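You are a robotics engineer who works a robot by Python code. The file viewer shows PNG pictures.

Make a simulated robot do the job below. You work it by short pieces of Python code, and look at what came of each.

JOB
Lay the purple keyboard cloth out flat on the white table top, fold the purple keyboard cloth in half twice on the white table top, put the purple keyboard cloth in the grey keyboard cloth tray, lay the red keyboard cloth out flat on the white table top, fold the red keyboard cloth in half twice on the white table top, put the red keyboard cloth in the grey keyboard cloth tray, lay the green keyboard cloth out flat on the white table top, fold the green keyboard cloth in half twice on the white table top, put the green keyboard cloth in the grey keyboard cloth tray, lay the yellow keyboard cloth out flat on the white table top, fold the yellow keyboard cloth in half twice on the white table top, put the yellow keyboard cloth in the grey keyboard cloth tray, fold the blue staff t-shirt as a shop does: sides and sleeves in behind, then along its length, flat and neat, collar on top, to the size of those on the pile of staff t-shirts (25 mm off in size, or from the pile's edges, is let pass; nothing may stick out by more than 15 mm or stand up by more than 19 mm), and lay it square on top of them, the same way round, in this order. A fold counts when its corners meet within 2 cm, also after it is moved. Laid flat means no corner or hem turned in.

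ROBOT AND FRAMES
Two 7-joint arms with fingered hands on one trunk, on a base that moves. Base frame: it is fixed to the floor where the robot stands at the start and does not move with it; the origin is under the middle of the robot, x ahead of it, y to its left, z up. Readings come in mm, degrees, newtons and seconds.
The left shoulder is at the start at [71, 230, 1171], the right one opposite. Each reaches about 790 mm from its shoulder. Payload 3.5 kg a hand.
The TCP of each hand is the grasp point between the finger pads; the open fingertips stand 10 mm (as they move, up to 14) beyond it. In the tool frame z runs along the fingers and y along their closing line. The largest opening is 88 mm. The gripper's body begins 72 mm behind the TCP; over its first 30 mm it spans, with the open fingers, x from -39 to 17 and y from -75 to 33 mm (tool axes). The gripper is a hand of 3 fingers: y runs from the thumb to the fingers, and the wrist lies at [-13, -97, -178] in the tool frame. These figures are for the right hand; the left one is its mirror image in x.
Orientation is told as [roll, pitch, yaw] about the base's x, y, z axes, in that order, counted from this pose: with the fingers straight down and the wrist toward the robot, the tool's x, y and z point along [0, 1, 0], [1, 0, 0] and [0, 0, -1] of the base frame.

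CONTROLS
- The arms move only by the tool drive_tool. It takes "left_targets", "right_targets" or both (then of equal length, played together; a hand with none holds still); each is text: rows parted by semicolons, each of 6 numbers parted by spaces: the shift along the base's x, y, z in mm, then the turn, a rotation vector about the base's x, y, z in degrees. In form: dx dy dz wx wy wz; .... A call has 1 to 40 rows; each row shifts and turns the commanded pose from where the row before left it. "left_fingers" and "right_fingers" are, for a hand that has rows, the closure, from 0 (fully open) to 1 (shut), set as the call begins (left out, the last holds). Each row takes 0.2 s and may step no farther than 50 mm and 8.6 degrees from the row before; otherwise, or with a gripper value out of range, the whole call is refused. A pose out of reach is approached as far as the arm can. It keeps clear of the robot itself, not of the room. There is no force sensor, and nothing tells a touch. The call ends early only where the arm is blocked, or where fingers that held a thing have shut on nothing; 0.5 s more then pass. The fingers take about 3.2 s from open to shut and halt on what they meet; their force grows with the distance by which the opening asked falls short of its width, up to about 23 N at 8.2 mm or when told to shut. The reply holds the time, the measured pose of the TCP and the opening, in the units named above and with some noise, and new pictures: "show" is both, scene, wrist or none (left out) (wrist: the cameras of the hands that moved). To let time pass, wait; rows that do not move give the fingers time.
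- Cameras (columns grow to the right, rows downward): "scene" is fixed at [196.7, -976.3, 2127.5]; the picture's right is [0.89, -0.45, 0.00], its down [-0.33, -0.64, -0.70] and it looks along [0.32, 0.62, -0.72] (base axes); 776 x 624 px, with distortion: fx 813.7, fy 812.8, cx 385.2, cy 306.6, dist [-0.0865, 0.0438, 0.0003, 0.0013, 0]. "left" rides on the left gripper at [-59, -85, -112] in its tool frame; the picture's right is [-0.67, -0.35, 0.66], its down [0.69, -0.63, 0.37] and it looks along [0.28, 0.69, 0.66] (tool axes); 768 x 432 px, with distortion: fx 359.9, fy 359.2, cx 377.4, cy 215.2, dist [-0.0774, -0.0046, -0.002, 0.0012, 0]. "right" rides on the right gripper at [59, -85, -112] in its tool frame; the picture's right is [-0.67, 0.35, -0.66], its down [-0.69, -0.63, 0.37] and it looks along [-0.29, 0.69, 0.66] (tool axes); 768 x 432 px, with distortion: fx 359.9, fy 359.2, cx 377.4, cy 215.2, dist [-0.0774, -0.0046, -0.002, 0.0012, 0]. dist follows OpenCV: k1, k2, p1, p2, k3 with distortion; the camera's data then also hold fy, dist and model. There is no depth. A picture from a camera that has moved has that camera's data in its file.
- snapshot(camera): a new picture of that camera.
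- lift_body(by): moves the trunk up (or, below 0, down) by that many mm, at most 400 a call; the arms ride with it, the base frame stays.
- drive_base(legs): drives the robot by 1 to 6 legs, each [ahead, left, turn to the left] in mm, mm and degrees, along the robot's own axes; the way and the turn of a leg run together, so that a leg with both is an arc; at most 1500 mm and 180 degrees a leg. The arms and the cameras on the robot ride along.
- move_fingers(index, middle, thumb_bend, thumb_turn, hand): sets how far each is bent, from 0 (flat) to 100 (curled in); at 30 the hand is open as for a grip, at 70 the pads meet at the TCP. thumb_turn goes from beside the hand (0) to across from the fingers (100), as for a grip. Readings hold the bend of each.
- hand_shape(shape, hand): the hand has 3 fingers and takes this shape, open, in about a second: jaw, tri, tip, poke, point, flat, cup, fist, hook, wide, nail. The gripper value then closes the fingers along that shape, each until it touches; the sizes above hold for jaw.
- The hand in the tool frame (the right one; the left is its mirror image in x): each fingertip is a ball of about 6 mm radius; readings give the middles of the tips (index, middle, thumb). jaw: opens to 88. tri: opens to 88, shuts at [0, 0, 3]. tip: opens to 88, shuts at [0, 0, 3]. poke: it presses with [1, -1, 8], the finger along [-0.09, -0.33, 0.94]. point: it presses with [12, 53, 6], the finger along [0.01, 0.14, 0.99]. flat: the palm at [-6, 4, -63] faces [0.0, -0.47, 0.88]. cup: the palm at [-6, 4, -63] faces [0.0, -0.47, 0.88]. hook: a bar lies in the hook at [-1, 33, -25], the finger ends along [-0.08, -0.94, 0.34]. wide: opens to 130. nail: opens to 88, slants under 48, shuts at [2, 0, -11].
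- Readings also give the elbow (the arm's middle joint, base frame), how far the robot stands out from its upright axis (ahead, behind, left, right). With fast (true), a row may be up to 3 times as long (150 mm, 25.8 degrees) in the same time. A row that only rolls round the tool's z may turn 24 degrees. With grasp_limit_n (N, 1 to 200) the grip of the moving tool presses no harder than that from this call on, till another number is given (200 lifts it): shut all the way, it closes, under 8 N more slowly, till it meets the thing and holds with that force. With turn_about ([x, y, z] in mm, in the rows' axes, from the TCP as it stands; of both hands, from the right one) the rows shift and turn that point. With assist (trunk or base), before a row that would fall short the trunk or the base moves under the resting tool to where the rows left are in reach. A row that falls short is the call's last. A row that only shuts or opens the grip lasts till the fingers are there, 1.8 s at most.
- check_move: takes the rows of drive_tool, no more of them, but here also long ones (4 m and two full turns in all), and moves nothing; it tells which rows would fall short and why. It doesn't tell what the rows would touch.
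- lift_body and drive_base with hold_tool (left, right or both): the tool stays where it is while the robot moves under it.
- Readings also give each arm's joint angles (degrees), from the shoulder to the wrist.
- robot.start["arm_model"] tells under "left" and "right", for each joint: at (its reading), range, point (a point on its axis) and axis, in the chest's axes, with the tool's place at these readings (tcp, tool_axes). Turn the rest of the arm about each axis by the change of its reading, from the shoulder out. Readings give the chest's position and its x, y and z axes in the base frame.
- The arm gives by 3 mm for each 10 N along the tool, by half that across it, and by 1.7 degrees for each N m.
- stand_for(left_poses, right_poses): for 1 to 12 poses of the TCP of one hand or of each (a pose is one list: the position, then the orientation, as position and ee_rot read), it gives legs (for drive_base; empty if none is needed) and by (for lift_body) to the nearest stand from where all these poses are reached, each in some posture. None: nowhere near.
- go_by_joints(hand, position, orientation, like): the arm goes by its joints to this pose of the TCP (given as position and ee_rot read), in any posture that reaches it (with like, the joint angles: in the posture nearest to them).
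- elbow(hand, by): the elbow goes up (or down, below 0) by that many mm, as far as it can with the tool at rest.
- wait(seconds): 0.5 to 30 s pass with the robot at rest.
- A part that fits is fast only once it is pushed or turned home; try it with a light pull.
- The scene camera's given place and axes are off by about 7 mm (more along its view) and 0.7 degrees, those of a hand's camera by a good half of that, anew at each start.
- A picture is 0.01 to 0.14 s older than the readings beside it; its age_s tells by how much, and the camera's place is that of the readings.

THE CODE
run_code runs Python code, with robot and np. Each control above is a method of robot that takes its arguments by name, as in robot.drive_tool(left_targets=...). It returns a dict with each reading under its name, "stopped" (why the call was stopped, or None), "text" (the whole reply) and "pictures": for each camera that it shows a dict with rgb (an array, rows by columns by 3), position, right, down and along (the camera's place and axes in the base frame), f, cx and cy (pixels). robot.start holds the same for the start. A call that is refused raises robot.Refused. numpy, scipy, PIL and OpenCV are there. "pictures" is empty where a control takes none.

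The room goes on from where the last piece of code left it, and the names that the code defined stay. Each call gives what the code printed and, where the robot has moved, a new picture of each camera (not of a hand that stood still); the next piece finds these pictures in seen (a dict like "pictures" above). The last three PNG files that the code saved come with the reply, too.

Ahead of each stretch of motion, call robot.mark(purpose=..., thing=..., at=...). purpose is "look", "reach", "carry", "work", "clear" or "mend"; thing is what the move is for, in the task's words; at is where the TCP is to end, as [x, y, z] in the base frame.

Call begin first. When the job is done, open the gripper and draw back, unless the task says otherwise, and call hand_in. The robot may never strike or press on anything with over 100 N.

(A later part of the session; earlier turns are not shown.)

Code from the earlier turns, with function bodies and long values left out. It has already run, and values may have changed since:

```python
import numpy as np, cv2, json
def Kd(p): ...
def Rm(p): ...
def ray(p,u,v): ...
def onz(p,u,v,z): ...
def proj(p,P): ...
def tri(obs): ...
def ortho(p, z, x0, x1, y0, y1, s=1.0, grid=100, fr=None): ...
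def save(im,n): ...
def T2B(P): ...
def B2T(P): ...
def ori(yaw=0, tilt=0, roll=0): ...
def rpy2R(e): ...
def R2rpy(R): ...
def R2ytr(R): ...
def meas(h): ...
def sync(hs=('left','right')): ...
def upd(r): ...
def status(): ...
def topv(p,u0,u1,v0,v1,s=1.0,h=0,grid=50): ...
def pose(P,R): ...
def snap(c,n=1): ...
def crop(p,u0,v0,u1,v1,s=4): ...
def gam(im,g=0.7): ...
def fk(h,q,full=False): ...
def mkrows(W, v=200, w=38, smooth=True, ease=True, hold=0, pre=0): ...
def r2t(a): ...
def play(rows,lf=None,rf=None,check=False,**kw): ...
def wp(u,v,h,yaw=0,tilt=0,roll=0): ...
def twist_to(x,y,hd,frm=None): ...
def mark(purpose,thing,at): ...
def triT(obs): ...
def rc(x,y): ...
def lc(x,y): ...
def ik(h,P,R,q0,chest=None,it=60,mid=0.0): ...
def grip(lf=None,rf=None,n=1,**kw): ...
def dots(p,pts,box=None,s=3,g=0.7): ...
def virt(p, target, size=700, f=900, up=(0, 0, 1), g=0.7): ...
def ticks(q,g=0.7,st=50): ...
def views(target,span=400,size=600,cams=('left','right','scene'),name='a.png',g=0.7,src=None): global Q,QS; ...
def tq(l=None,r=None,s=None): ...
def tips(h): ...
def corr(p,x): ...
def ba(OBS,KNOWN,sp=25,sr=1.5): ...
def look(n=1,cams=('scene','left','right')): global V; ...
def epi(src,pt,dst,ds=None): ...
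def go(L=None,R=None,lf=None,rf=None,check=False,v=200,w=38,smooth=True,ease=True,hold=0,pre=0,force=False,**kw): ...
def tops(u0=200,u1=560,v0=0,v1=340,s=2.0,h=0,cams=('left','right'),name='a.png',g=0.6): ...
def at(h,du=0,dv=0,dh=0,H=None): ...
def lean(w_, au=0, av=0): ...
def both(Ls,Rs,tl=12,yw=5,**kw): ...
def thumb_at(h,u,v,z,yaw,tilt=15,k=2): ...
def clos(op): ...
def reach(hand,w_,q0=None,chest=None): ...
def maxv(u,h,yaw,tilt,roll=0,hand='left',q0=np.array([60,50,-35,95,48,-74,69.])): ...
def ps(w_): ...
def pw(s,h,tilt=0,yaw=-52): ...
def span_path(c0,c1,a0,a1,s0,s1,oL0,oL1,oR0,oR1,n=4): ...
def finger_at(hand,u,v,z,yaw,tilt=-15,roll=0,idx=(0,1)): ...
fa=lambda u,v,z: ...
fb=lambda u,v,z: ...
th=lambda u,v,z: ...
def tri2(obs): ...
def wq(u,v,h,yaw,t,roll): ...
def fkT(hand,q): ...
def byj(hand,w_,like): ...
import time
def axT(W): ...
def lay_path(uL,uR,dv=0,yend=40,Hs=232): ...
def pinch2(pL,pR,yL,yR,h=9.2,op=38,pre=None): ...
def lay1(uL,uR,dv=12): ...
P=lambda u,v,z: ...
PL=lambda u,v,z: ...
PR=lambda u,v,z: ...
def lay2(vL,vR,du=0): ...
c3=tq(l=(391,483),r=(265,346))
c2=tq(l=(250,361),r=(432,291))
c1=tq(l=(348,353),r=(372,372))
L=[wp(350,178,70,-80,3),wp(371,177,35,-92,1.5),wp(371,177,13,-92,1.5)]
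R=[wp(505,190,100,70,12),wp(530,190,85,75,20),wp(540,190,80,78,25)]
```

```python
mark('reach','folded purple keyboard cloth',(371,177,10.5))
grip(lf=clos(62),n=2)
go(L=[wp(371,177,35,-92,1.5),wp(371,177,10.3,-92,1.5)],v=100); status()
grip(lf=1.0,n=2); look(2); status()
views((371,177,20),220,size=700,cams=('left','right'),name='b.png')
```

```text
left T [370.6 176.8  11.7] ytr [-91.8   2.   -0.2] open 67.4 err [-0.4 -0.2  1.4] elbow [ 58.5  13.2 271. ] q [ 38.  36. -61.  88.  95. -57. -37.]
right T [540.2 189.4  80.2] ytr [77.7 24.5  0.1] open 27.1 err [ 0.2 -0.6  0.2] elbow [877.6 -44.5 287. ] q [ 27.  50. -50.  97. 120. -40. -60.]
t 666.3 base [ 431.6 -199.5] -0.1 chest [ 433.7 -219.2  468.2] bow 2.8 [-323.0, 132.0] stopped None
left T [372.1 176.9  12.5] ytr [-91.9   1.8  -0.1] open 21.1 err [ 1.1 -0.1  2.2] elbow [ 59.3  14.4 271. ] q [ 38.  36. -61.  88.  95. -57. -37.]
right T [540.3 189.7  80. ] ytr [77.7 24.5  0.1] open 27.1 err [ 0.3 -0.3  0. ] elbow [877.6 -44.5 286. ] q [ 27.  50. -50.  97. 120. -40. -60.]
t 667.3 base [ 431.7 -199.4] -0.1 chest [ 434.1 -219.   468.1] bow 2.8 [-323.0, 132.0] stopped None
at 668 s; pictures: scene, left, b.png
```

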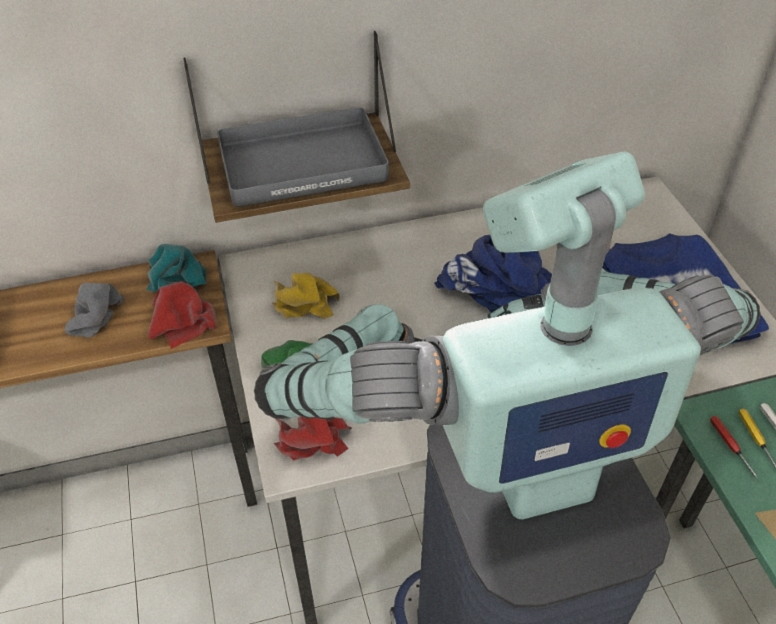

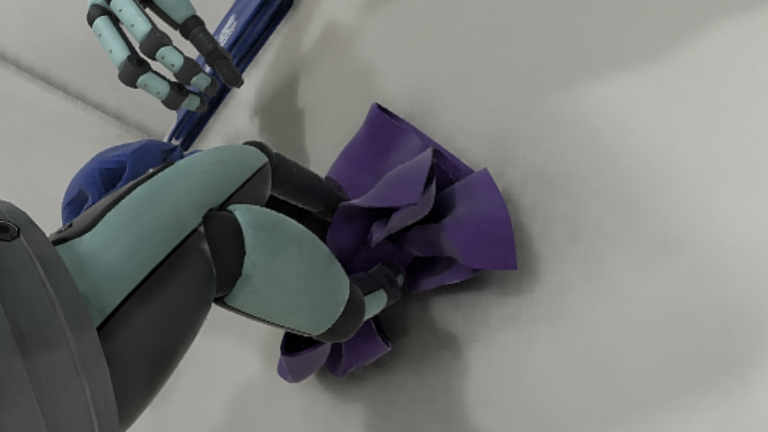

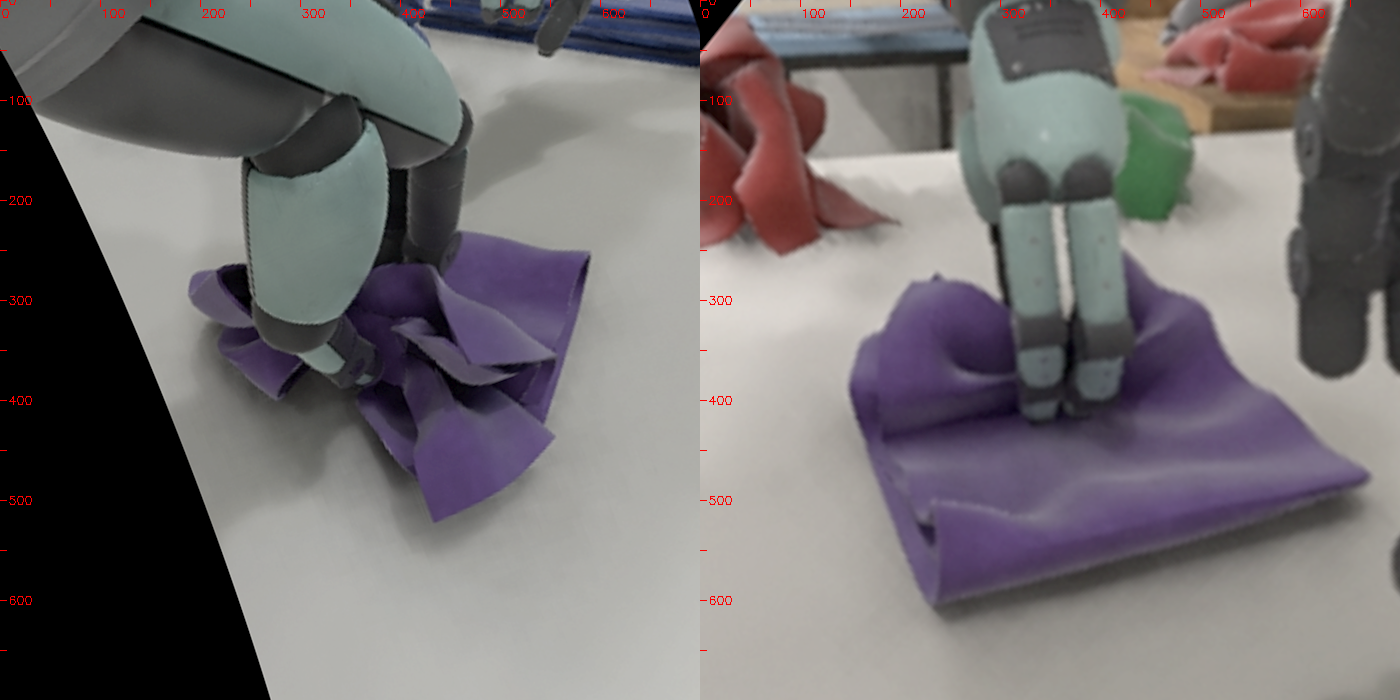

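```python
mark('mend','folded purple keyboard cloth',(371,177,10.5))
grip(lf=clos(70),n=2); look(2); status()
views((385,177,20),220,size=700,cams=('left','right'),name='b.png')
```

```text
left T [371.  176.8  11. ] ytr [-91.9   1.6  -0.1] open 69.1 err [-0.  -0.2  0.7] elbow [ 59.5  13.5 271. ] q [ 38.  36. -61.  88.  95. -57. -37.]
right T [540.4 189.6  80.1] ytr [77.7 24.5  0.1] open 27.1 err [ 0.4 -0.4  0.1] elbow [877.8 -45.4 287. ] q [ 27.  50. -50.  97. 120. -40. -60.]
t 669.3 base [ 431.6 -199.5] -0.1 chest [ 433.9 -218.8  468.1] bow 2.8 [-323.0, 132.0] stopped None
at 670 s; pictures: scene, left, b.png
```

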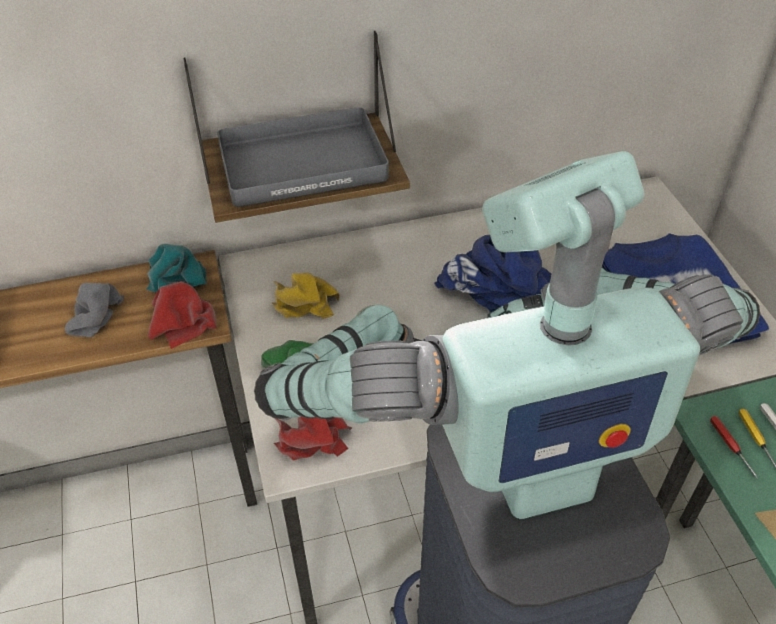

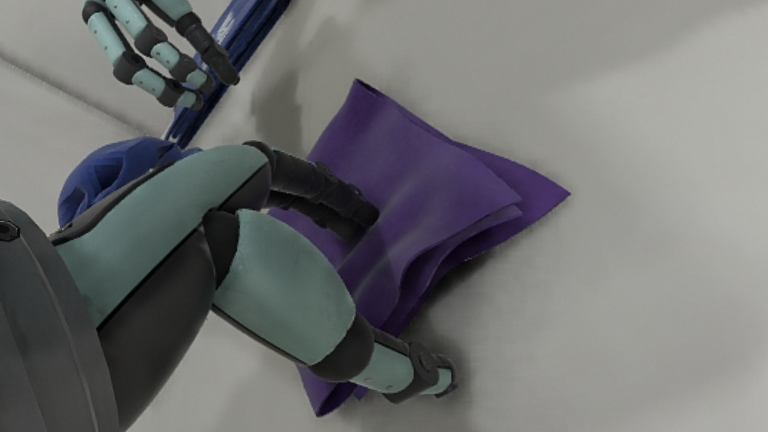

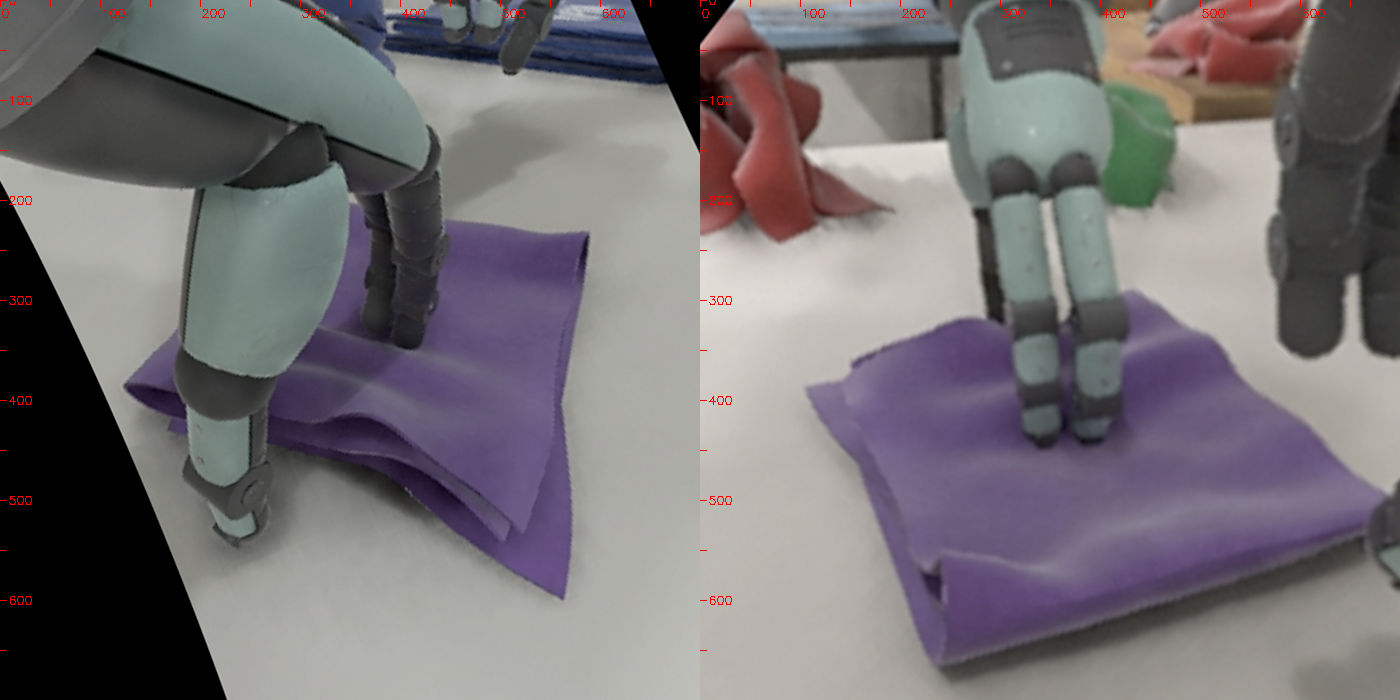

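```python
go(L=[wp(371,177,40,-92,1.5),wp(360,182,90,-75,3)],lf=clos(56),v=120); time.sleep(.3); look(4); status()
tops(290,520,80,280,s=3.5,h=4)
```

```text
left T [359.4 181.9  90.9] ytr [-74.7   3.3   0.1] open 54.5 err [-0.6 -0.1  0.9] elbow [ 15.3   5.2 300. ] q [ 38.  46. -57. 107.  80. -55.  -4.]
right T [540.  189.6  80.1] ytr [77.7 24.5  0.1] open 27.1 err [ 0.  -0.4  0.1] elbow [877.6 -44.5 286. ] q [ 27.  50. -50.  97. 120. -40. -60.]
t 671.0 base [ 431.6 -199.5] -0.1 chest [ 433.6 -218.9  468.1] bow 2.8 [-323.0, 132.0] stopped None
at 671 s; pictures: scene, left, a.png
```

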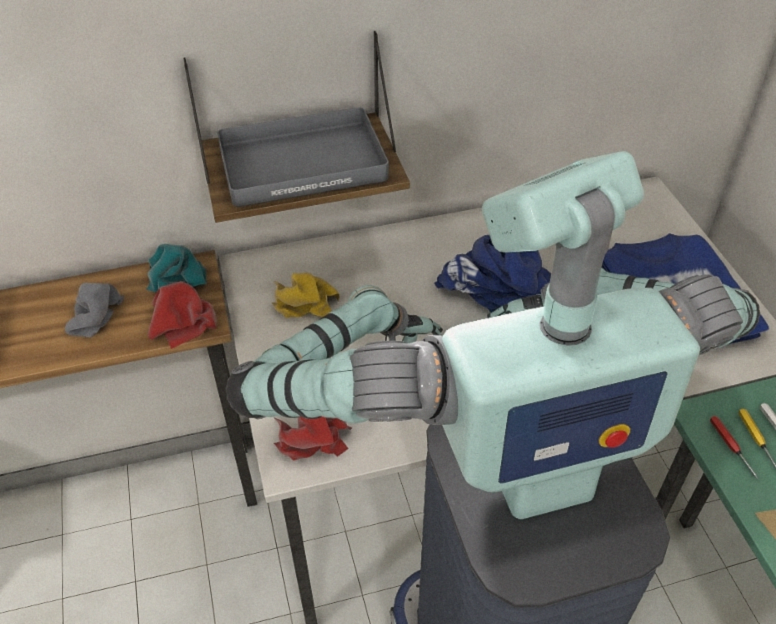

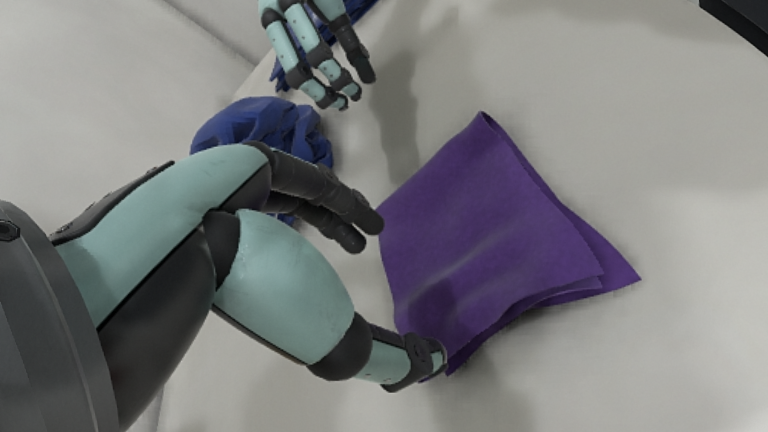

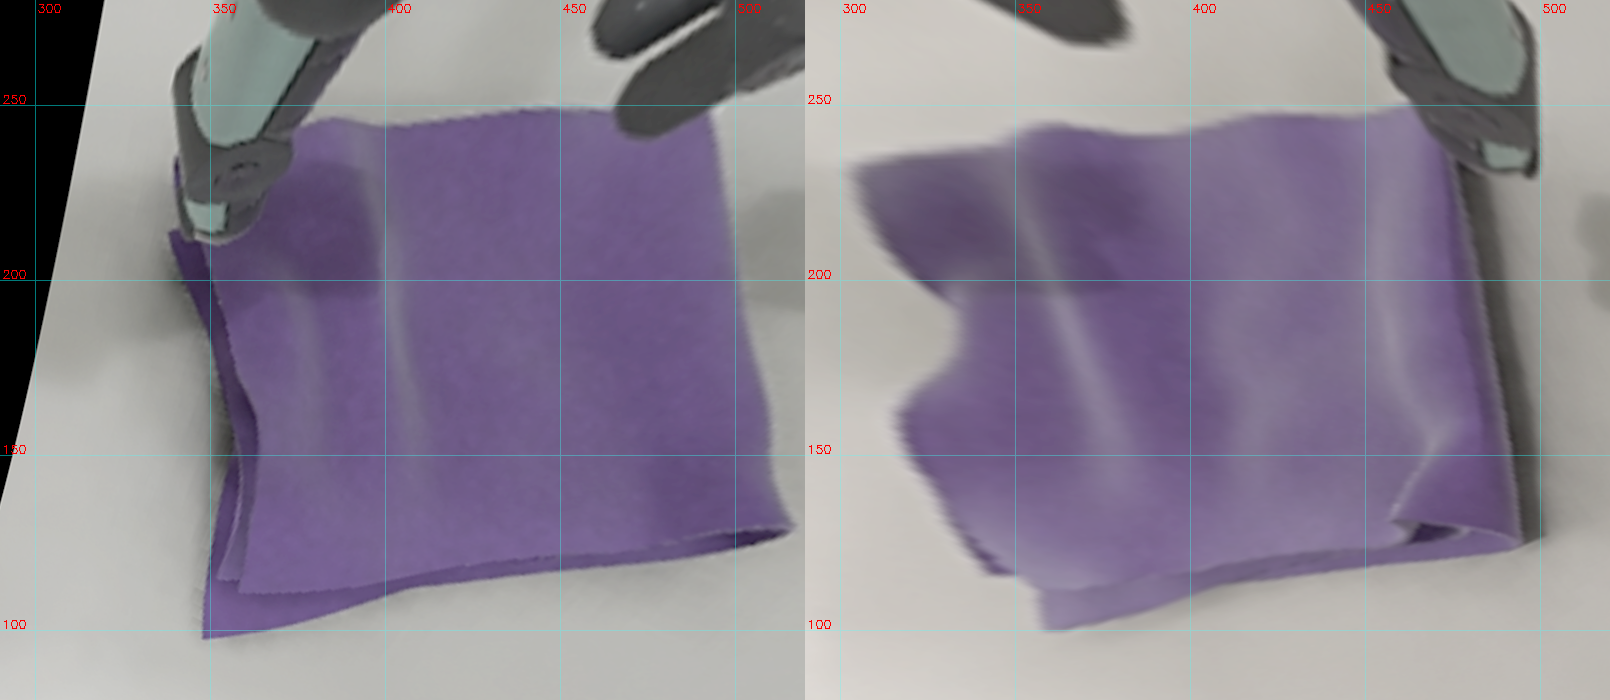

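```python
mark('reach','folded purple keyboard cloth',(418,179,10.3))
go(L=[wp(410,180,55,-80,2),wp(418,179,28,-82,1.5),wp(418,179,10.3,-82,1.5)],R=[wp(560,190,80,78,25),wp(570,190,80,78,25),wp(570,190,80,78,25)],v=100); status()
grip(lf=1.0,n=2); look(2); status()
views((418,179,20),220,size=700,cams=('left','right'),name='b.png')
```

```text
left T [418.3 178.7  12.6] ytr [-81.9   1.5  -0.3] open 54.5 err [ 0.3 -0.3  2.3] elbow [ 85.9  19.  259. ] q [ 38.  30. -62.  88.  80. -53. -18.]
right T [570.8 188.8  80.2] ytr [77.7 24.5  0.1] open 27.1 err [ 0.8 -1.2  0.2] elbow [888.7 -58.5 290. ] q [ 24.  52. -47.  97. 125. -44. -64.]
t 672.8 base [ 431.6 -199.5] -0.1 chest [ 434.3 -219.7  467.6] bow 2.8 [-323.0, 132.0] stopped None
left T [418.3 179.1  13.6] ytr [-81.9   1.6   0.2] open 0.0 err [0.3 0.1 3.3] elbow [ 85.2  17.8 259. ] q [ 38.  31. -62.  89.  79. -53. -17.]
right T [570.6 189.2  80.1] ytr [77.7 24.5  0.1] open 27.1 err [ 0.6 -0.8  0.1] elbow [888.7 -58.5 290. ] q [ 24.  52. -47.  96. 125. -44. -64.]
t 676.3 base [ 431.6 -199.5] -0.1 chest [ 434.2 -219.5  467.5] bow 2.8 [-323.0, 132.0] stopped None
at 676 s; pictures: scene, right, left, b.png
```

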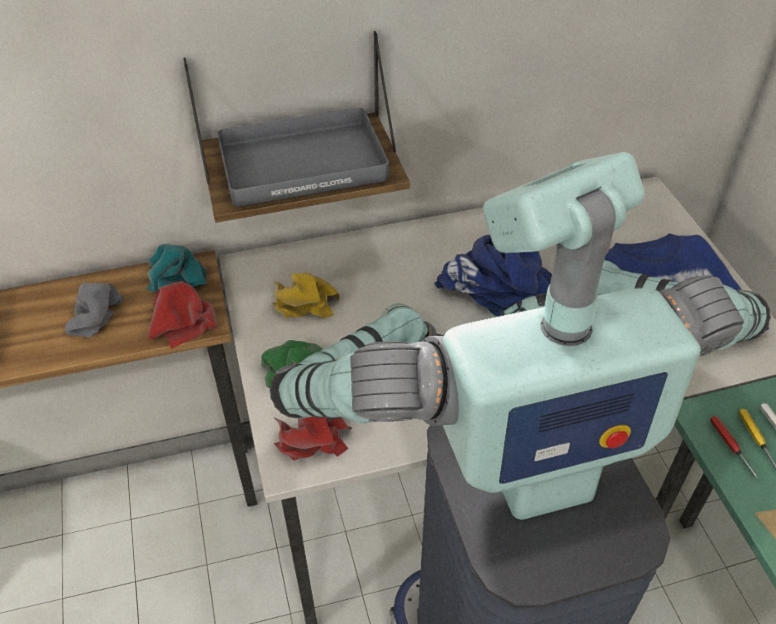

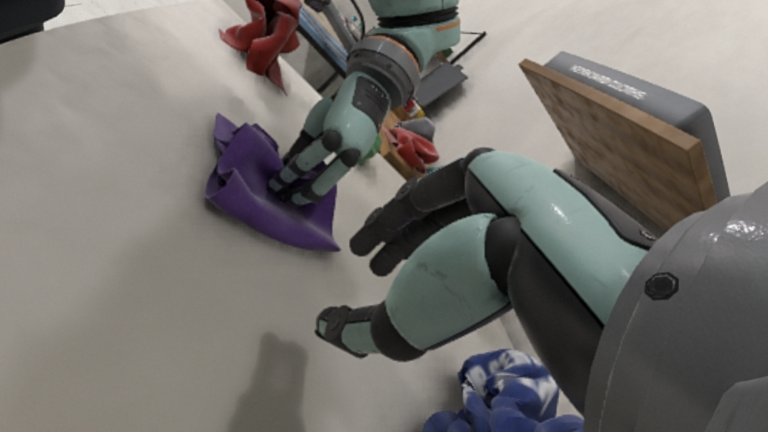

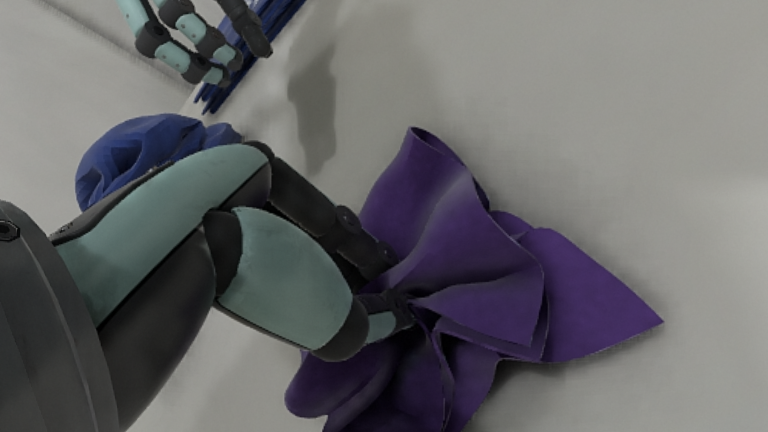

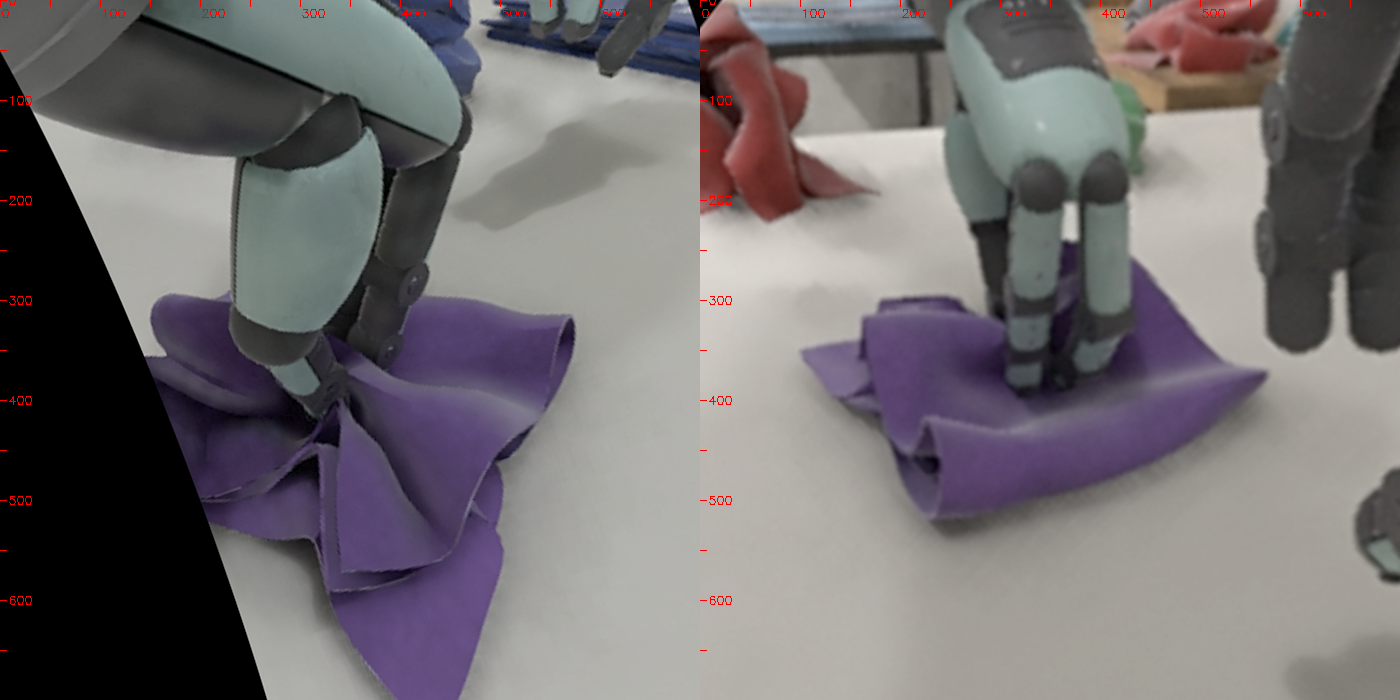

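```python
go(L=[wp(418,179,38,-82,1.5)],v=40); time.sleep(.3); look(3); status()
views((410,179,25),220,size=700,cams=('left','right'),name='b.png')
```

```text
left T [417.4 179.6  38.8] ytr [-81.8   1.6   0.1] open 0.0 err [-0.6  0.6  0.8] elbow [ 75.7  24.  269. ] q [ 40.  33. -62.  94.  79. -55. -12.]
right T [570.5 189.6  80.1] ytr [77.7 24.5  0.1] open 27.1 err [ 0.5 -0.4  0.1] elbow [888.7 -58.5 290. ] q [ 24.  52. -47.  97. 125. -44. -64.]
t 677.8 base [ 431.6 -199.5] -0.1 chest [ 434.  -218.6  467.5] bow 2.9 [-323.0, 132.0] stopped None
at 678 s; pictures: scene, left, b.png
```

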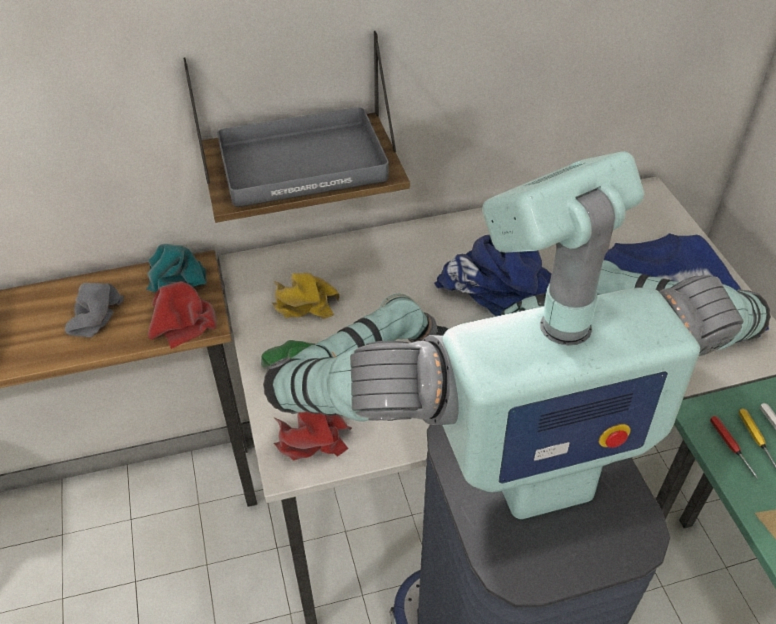

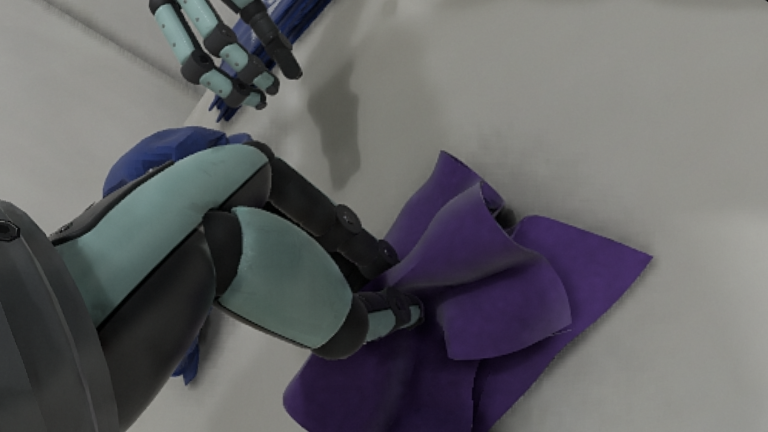

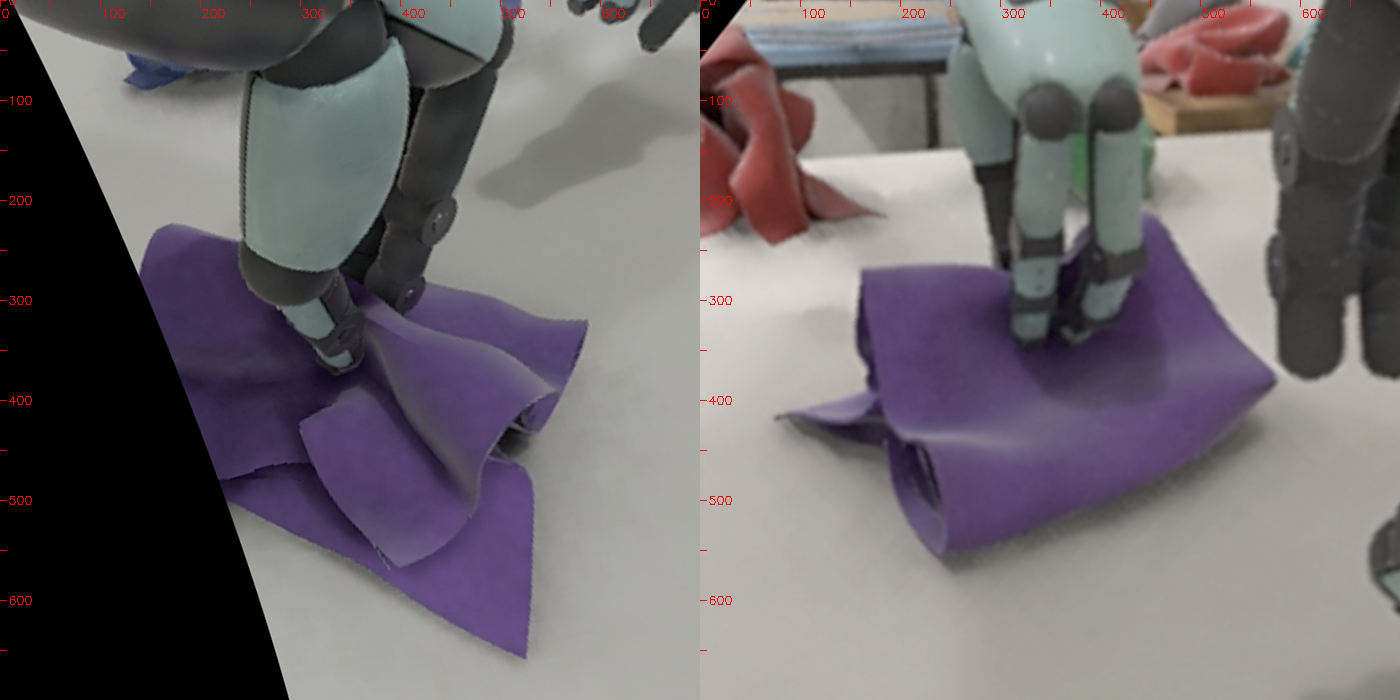

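```python
mark('mend','folded purple keyboard cloth',(418,179,12))
go(L=[wp(418,179,12,-82,1.5)],v=40)
grip(lf=clos(56),n=2); look(2)
views((410,179,15),220,size=700,cams=('left','right'),name='b.png')
go(L=[wp(418,179,35,-82,1.5),wp(362,182,95,-70,3)],v=120); time.sleep(.3); look(4); status()
tops(290,520,80,280,s=3.5,h=4)
```

```text
left T [361.2 181.5  95.6] ytr [-70.    3.   -0.1] open 52.8 err [-0.8 -0.5  0.6] elbow [ 14.9   2.1 296. ] q [ 37.  46. -56. 110.  75. -57.   5.]
right T [569.7 189.7  80.5] ytr [77.7 24.5  0.1] open 27.1 err [-0.3 -0.3  0.5] elbow [888.5 -57.5 290. ] q [ 24.  52. -47.  97. 125. -44. -64.]
t 683.1 base [ 431.6 -199.5] -0.1 chest [ 433.6 -218.8  467.5] bow 2.8 [-323.0, 132.0] stopped None
at 683 s; pictures: scene, left, b.png, a.png
```

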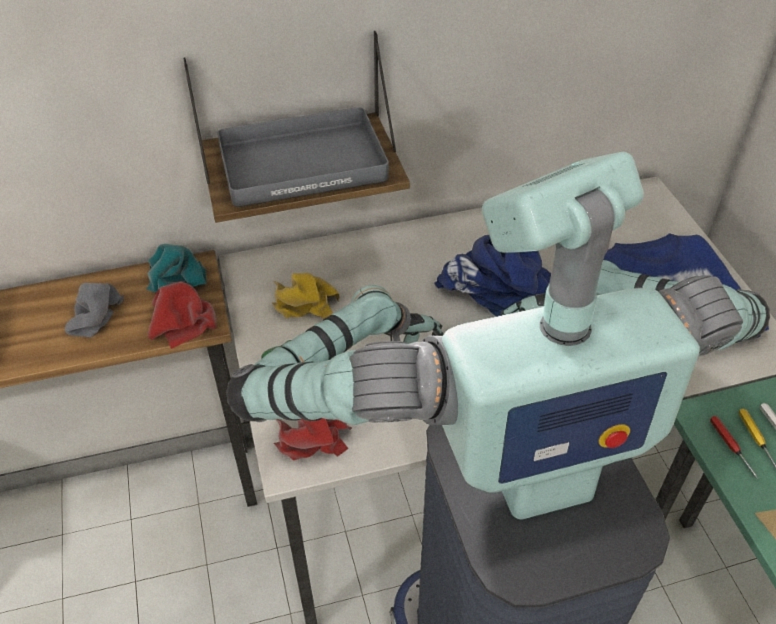

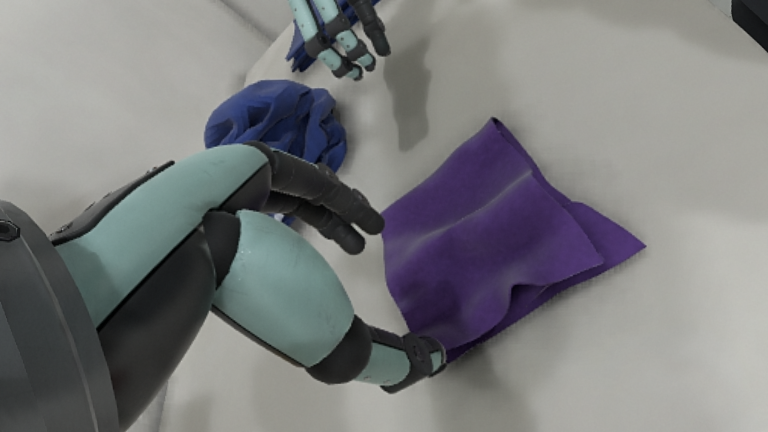

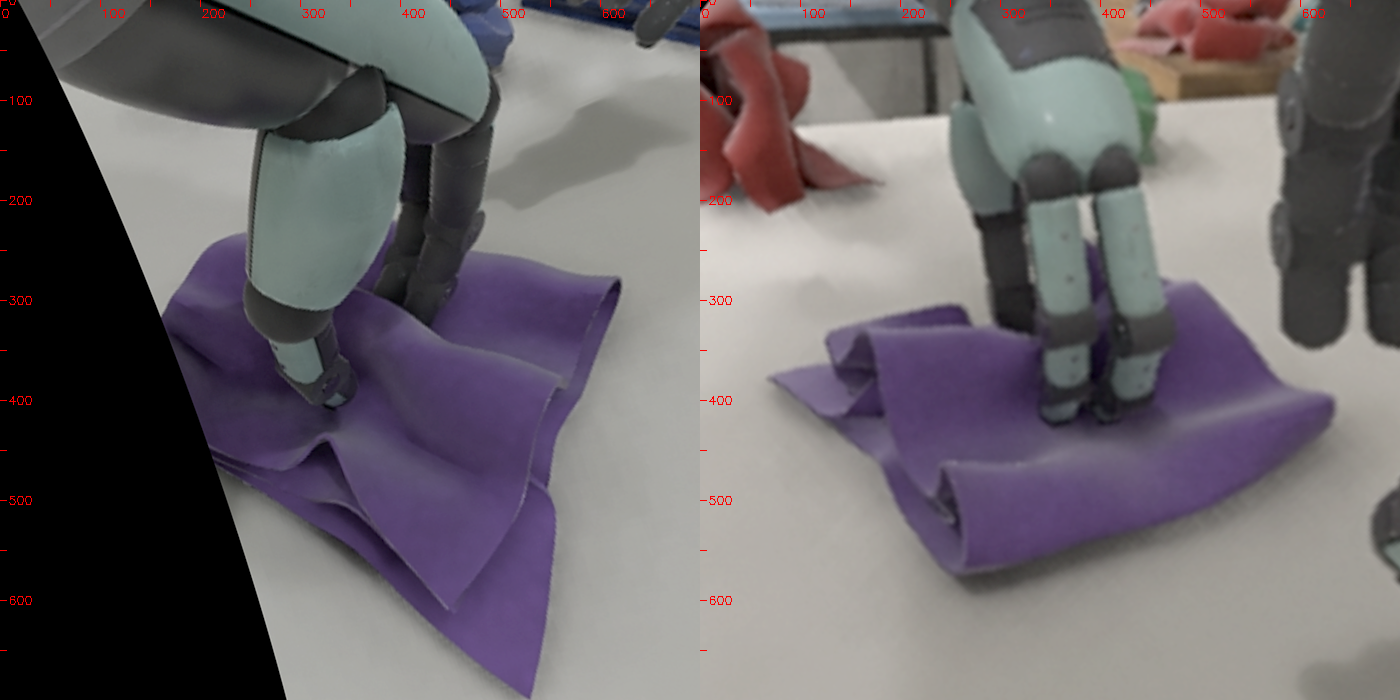

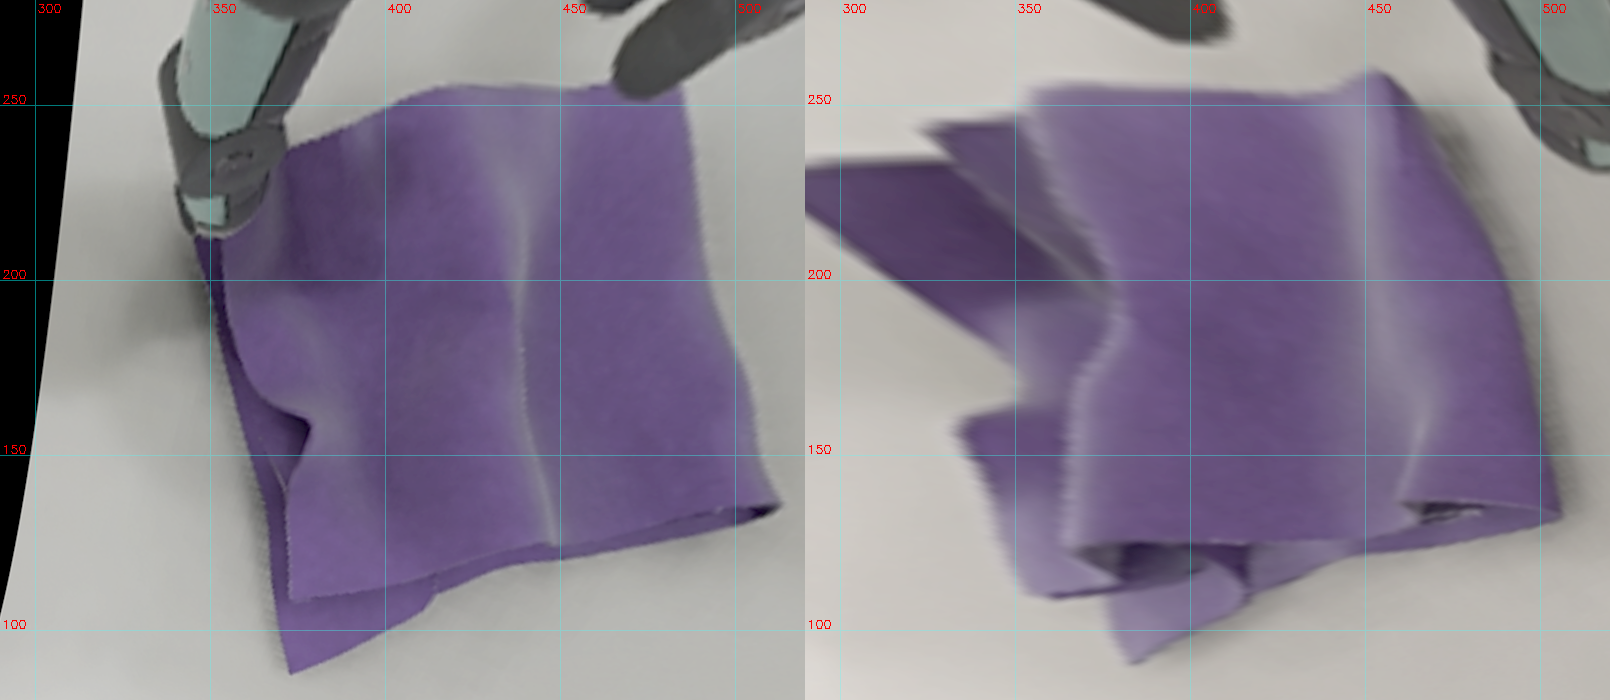

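```python
mark('mend','smooth the folded purple keyboard cloth',(424,150,10.5))
go(L=[wp(415,155,60,-75,2),wp(424,150,30,-77,1.5),wp(424,150,10.3,-77,1.5)],lf=clos(50),v=100); status()
grip(lf=clos(80),n=2); grip(n=3); look(2); status()
views((420,170,15),220,size=700,cams=('left','right'),name='b.png')
go(L=[wp(424,150,35,-77,1.5),wp(358,175,95,-68,3)],v=120); time.sleep(.3); look(4); status()
tops(290,520,70,270,s=3.5,h=4)
```

```text
left T [424.4 149.4  13.1] ytr [-76.9   1.7   0.1] open 48.8 err [ 0.4 -0.6  2.8] elbow [ 76.9  -1.3 248. ] q [ 34.  32. -63.  96.  67. -52.  -4.]
right T [570.2 189.2  80.7] ytr [77.7 24.5  0.1] open 27.1 err [ 0.2 -0.8  0.7] elbow [888.5 -57.5 290. ] q [ 24.  52. -47.  96. 125. -44. -64.]
t 685.1 base [ 431.6 -199.5] -0.1 chest [ 434.2 -219.7  467.8] bow 2.8 [-323.0, 132.0] stopped None
Traceback (most recent call last):
  File "code229", line 3, in <module>
    grip(lf=clos(80),n=2); grip(n=3); look(2); status()
                           ~~~~^^^^^
  File "code14", line 6, in grip
    return play(rows,lf,rf,**kw)
  File "code7", line 31, in play
    hs=list(rows); N=len(rows[hs[0]])
                              ~~^^^
IndexError: list index out of range
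at 687 s; pictures: scene, left
```

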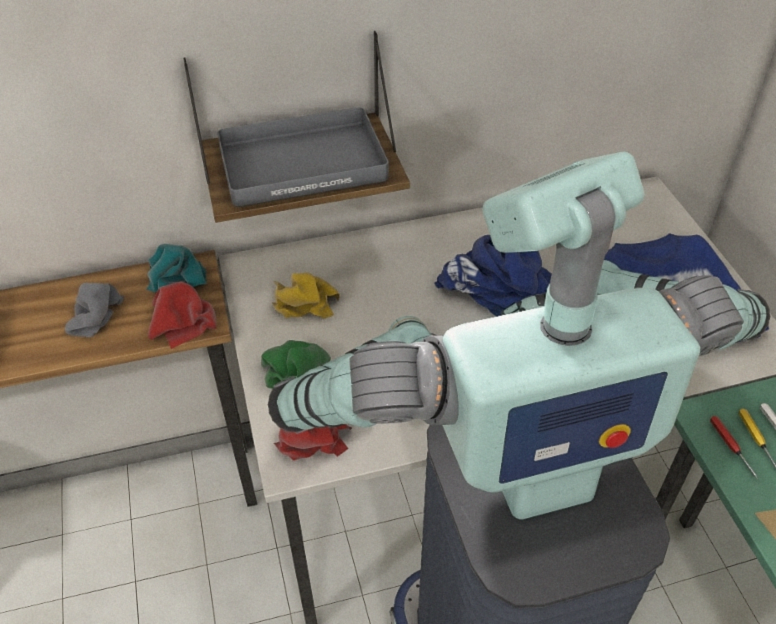

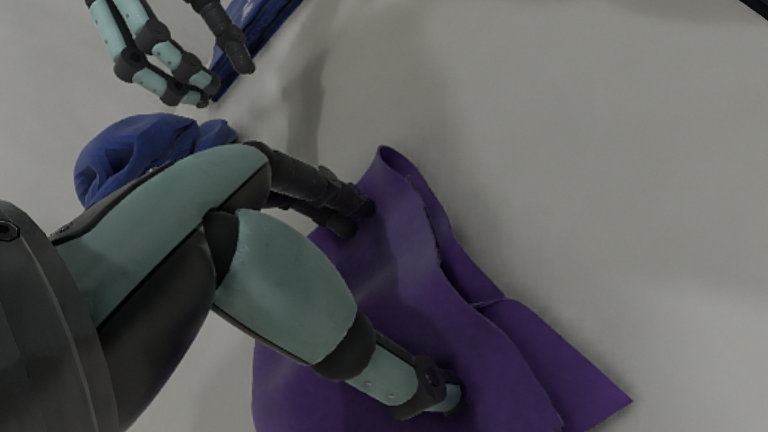

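```python
status()
go(L=[wp(424,150,35,-77,1.5),wp(355,170,90,-68,3)],v=120); time.sleep(.3); look(4); status()
tops(290,520,70,270,s=3.5,h=4)
views((400,120,5),130,size=700,cams=('left','right'),name='b.png',g=0.5)
```

```text
left T [423.6 149.5  11.6] ytr [-76.8   1.5   0. ] open 75.6 err [-0.4 -0.5  1.3] elbow [ 76.9  -1.3 247. ] q [ 34.  31. -63.  96.  67. -53.  -4.]
right T [570.  189.6  80.6] ytr [77.7 24.5  0.1] open 27.1 err [-0.  -0.4  0.6] elbow [888.5 -57.5 290. ] q [ 24.  52. -47.  97. 125. -44. -64.]
t 686.5 base [ 431.6 -199.5] -0.1 chest [ 434.1 -219.1  467.7] bow 2.8 [-323.0, 132.0] stopped None
left T [353.9 169.8  90.3] ytr [-67.7   2.9   0. ] open 81.6 err [-1.1 -0.2  0.3] elbow [  7.6 -11.7 291. ] q [ 34.  47. -56. 112.  70. -57.   8.]
right T [569.5 189.7  80.5] ytr [77.7 24.5  0.1] open 27.1 err [-0.5 -0.3  0.5] elbow [888.5 -57.5 290. ] q [ 24.  52. -47.  97. 125. -44. -64.]
t 689.2 base [ 431.6 -199.5] -0.1 chest [ 433.5 -218.9  467.7] bow 2.8 [-323.0, 132.0] stopped None
at 689 s; pictures: scene, left, a.png, b.png
```

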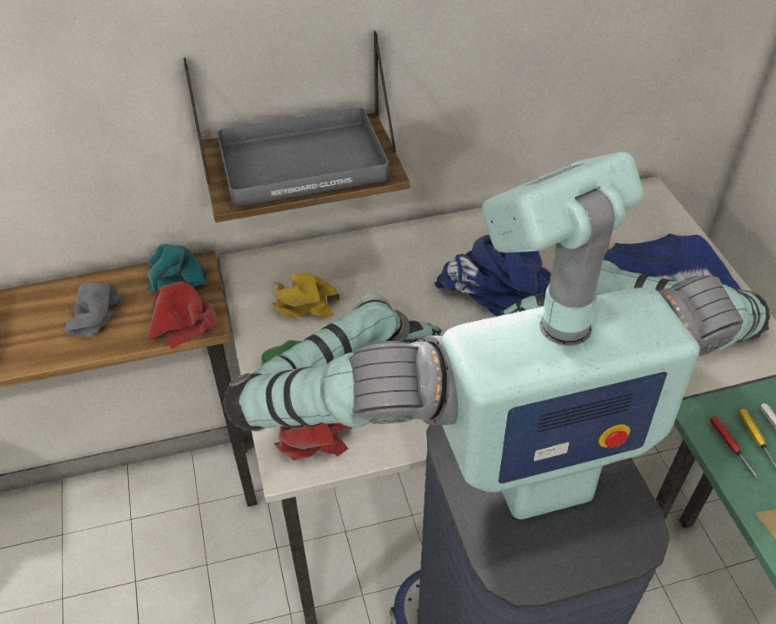

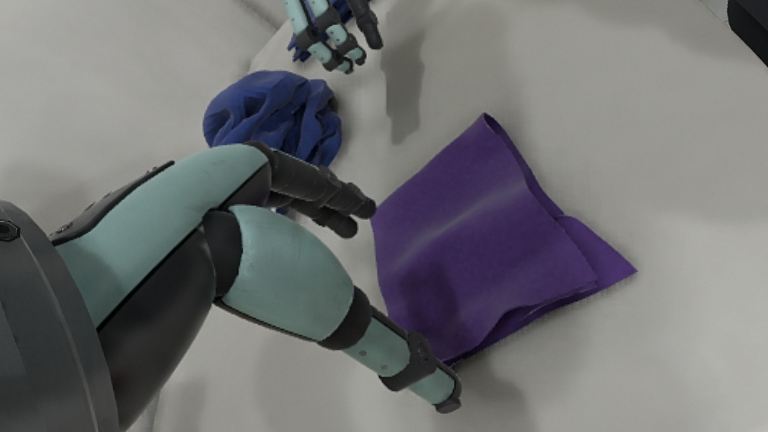

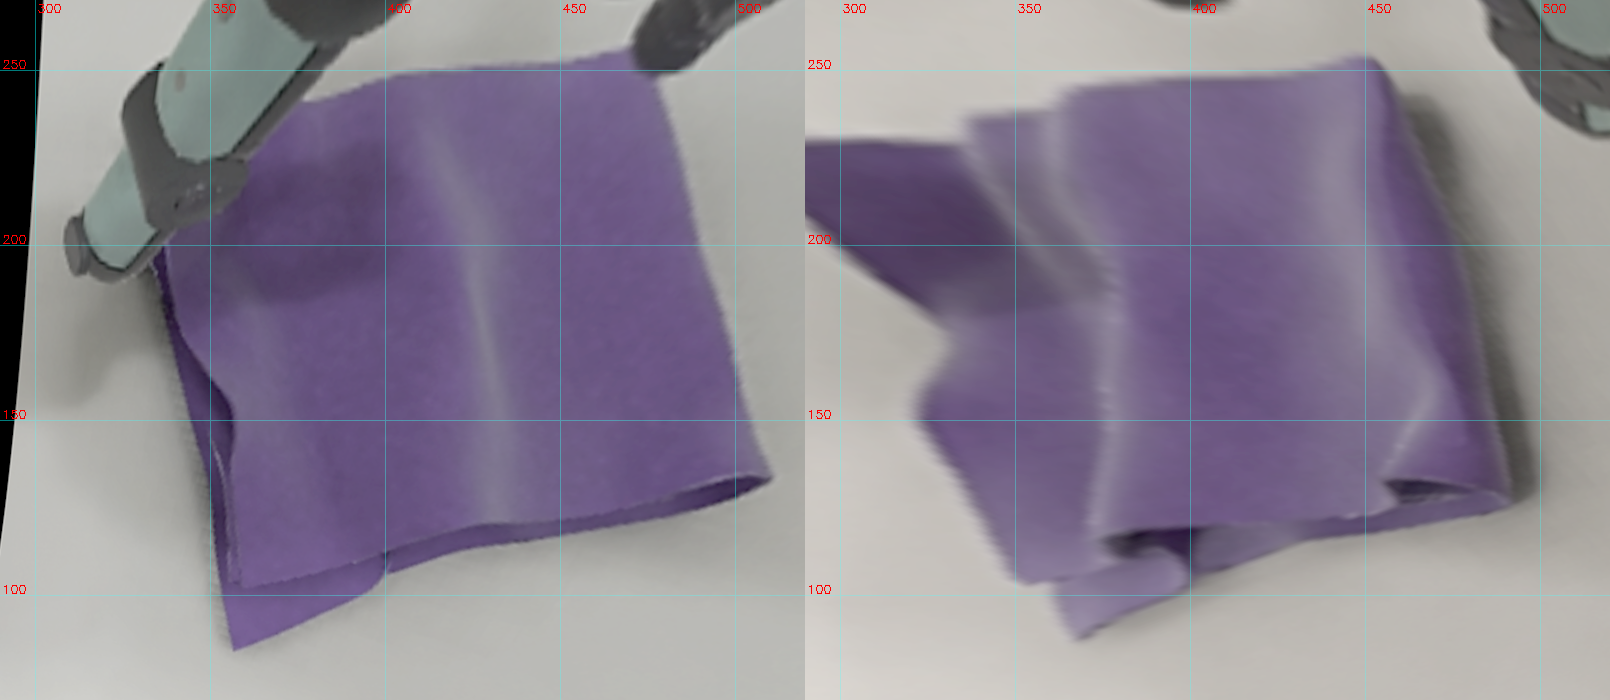

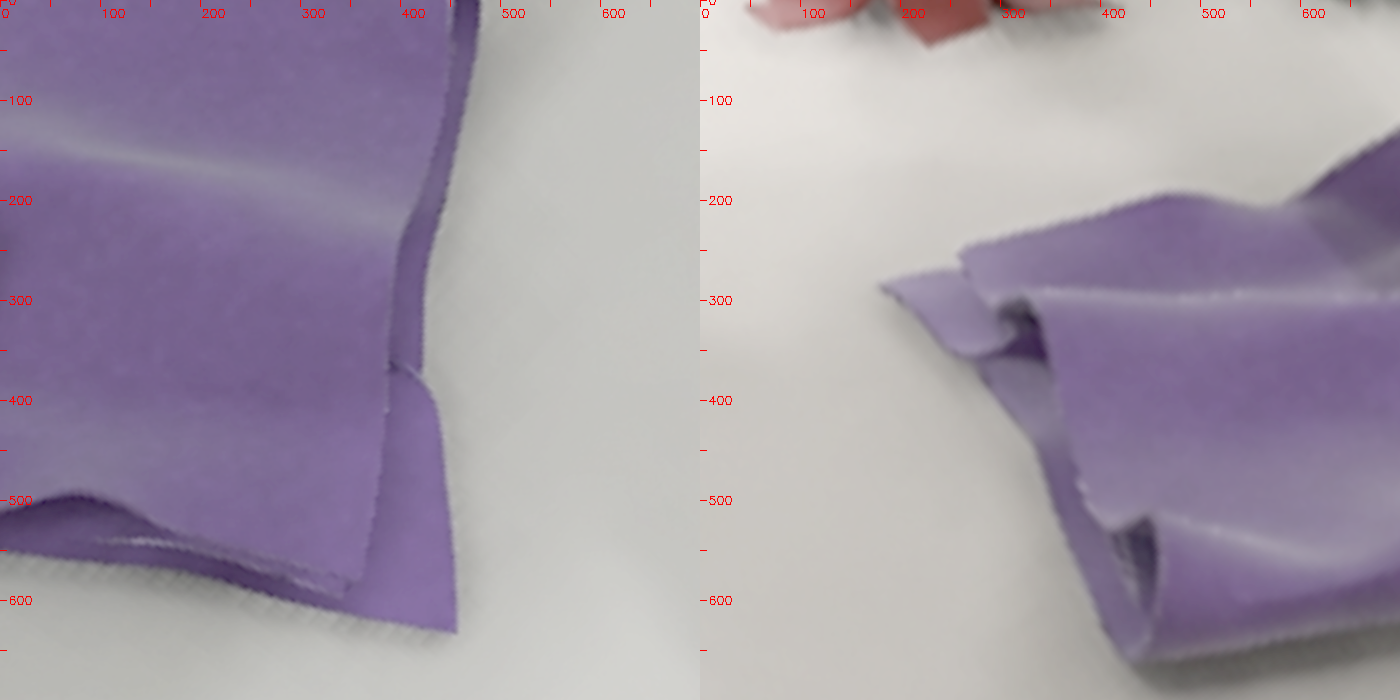

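```python
go(L=[wp(350,115,50,-90,-8)],R=[wp(510,160,55,95,-8)],lf=clos(24),rf=clos(24),w=42); grip(lf=clos(24),rf=clos(24)); grip(lf=clos(24),rf=clos(24))
PL=lambda u,v,z: finger_at('left',u,v,z,-90,tilt=-10,idx=(1,))
PR=lambda u,v,z: finger_at('right',u,v,z,95,tilt=-10)
go(L=[PL(368,95,22)],R=[PR(482,152,25)])
go(L=[PL(368,95,7.3)],R=[PR(482,152,7.5)],v=50); status()
go(L=[PL(355,99,7.3)],v=30); look(3); status()
tops(290,520,70,270,s=3.5,h=4)
```

```text
left T [350.3  85.5  14.1] ytr [-89.8  -9.9   0. ] open 23.9 err [-0.4 -0.8  1. ] elbow [ 27.9 -11.5 273. ] q [ 34.  42. -68. 110.  71. -65.  -4.]
right T [498.5 150.2  15. ] ytr [ 94.7 -10.    0.1] open 23.3 err [-0.9 -0.8  1.2] elbow [804.2  52.6 313. ] q [ 50.  38. -78.  95.  86. -56. -17.]
t 693.2 base [ 431.6 -199.5] -0.1 chest [ 433.1 -219.1  468.3] bow 2.8 [-323.0, 132.0] stopped None
left T [337.2  89.5  13.9] ytr [-89.8  -9.9   0. ] open 23.9 err [-0.5 -0.8  0.8] elbow [ 18.4 -14.6 279. ] q [ 34.  44. -68. 110.  73. -64.  -7.]
right T [498.8 150.4  14.8] ytr [ 94.7 -10.    0.1] open 24.4 err [-0.6 -0.7  1. ] elbow [804.2  52.6 312. ] q [ 50.  38. -78.  95.  86. -56. -17.]
t 694.3 base [ 431.6 -199.5] -0.1 chest [ 433.1 -219.1  468.2] bow 2.8 [-323.0, 132.0] stopped None
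at 694 s; pictures: scene, right, left, a.png
```

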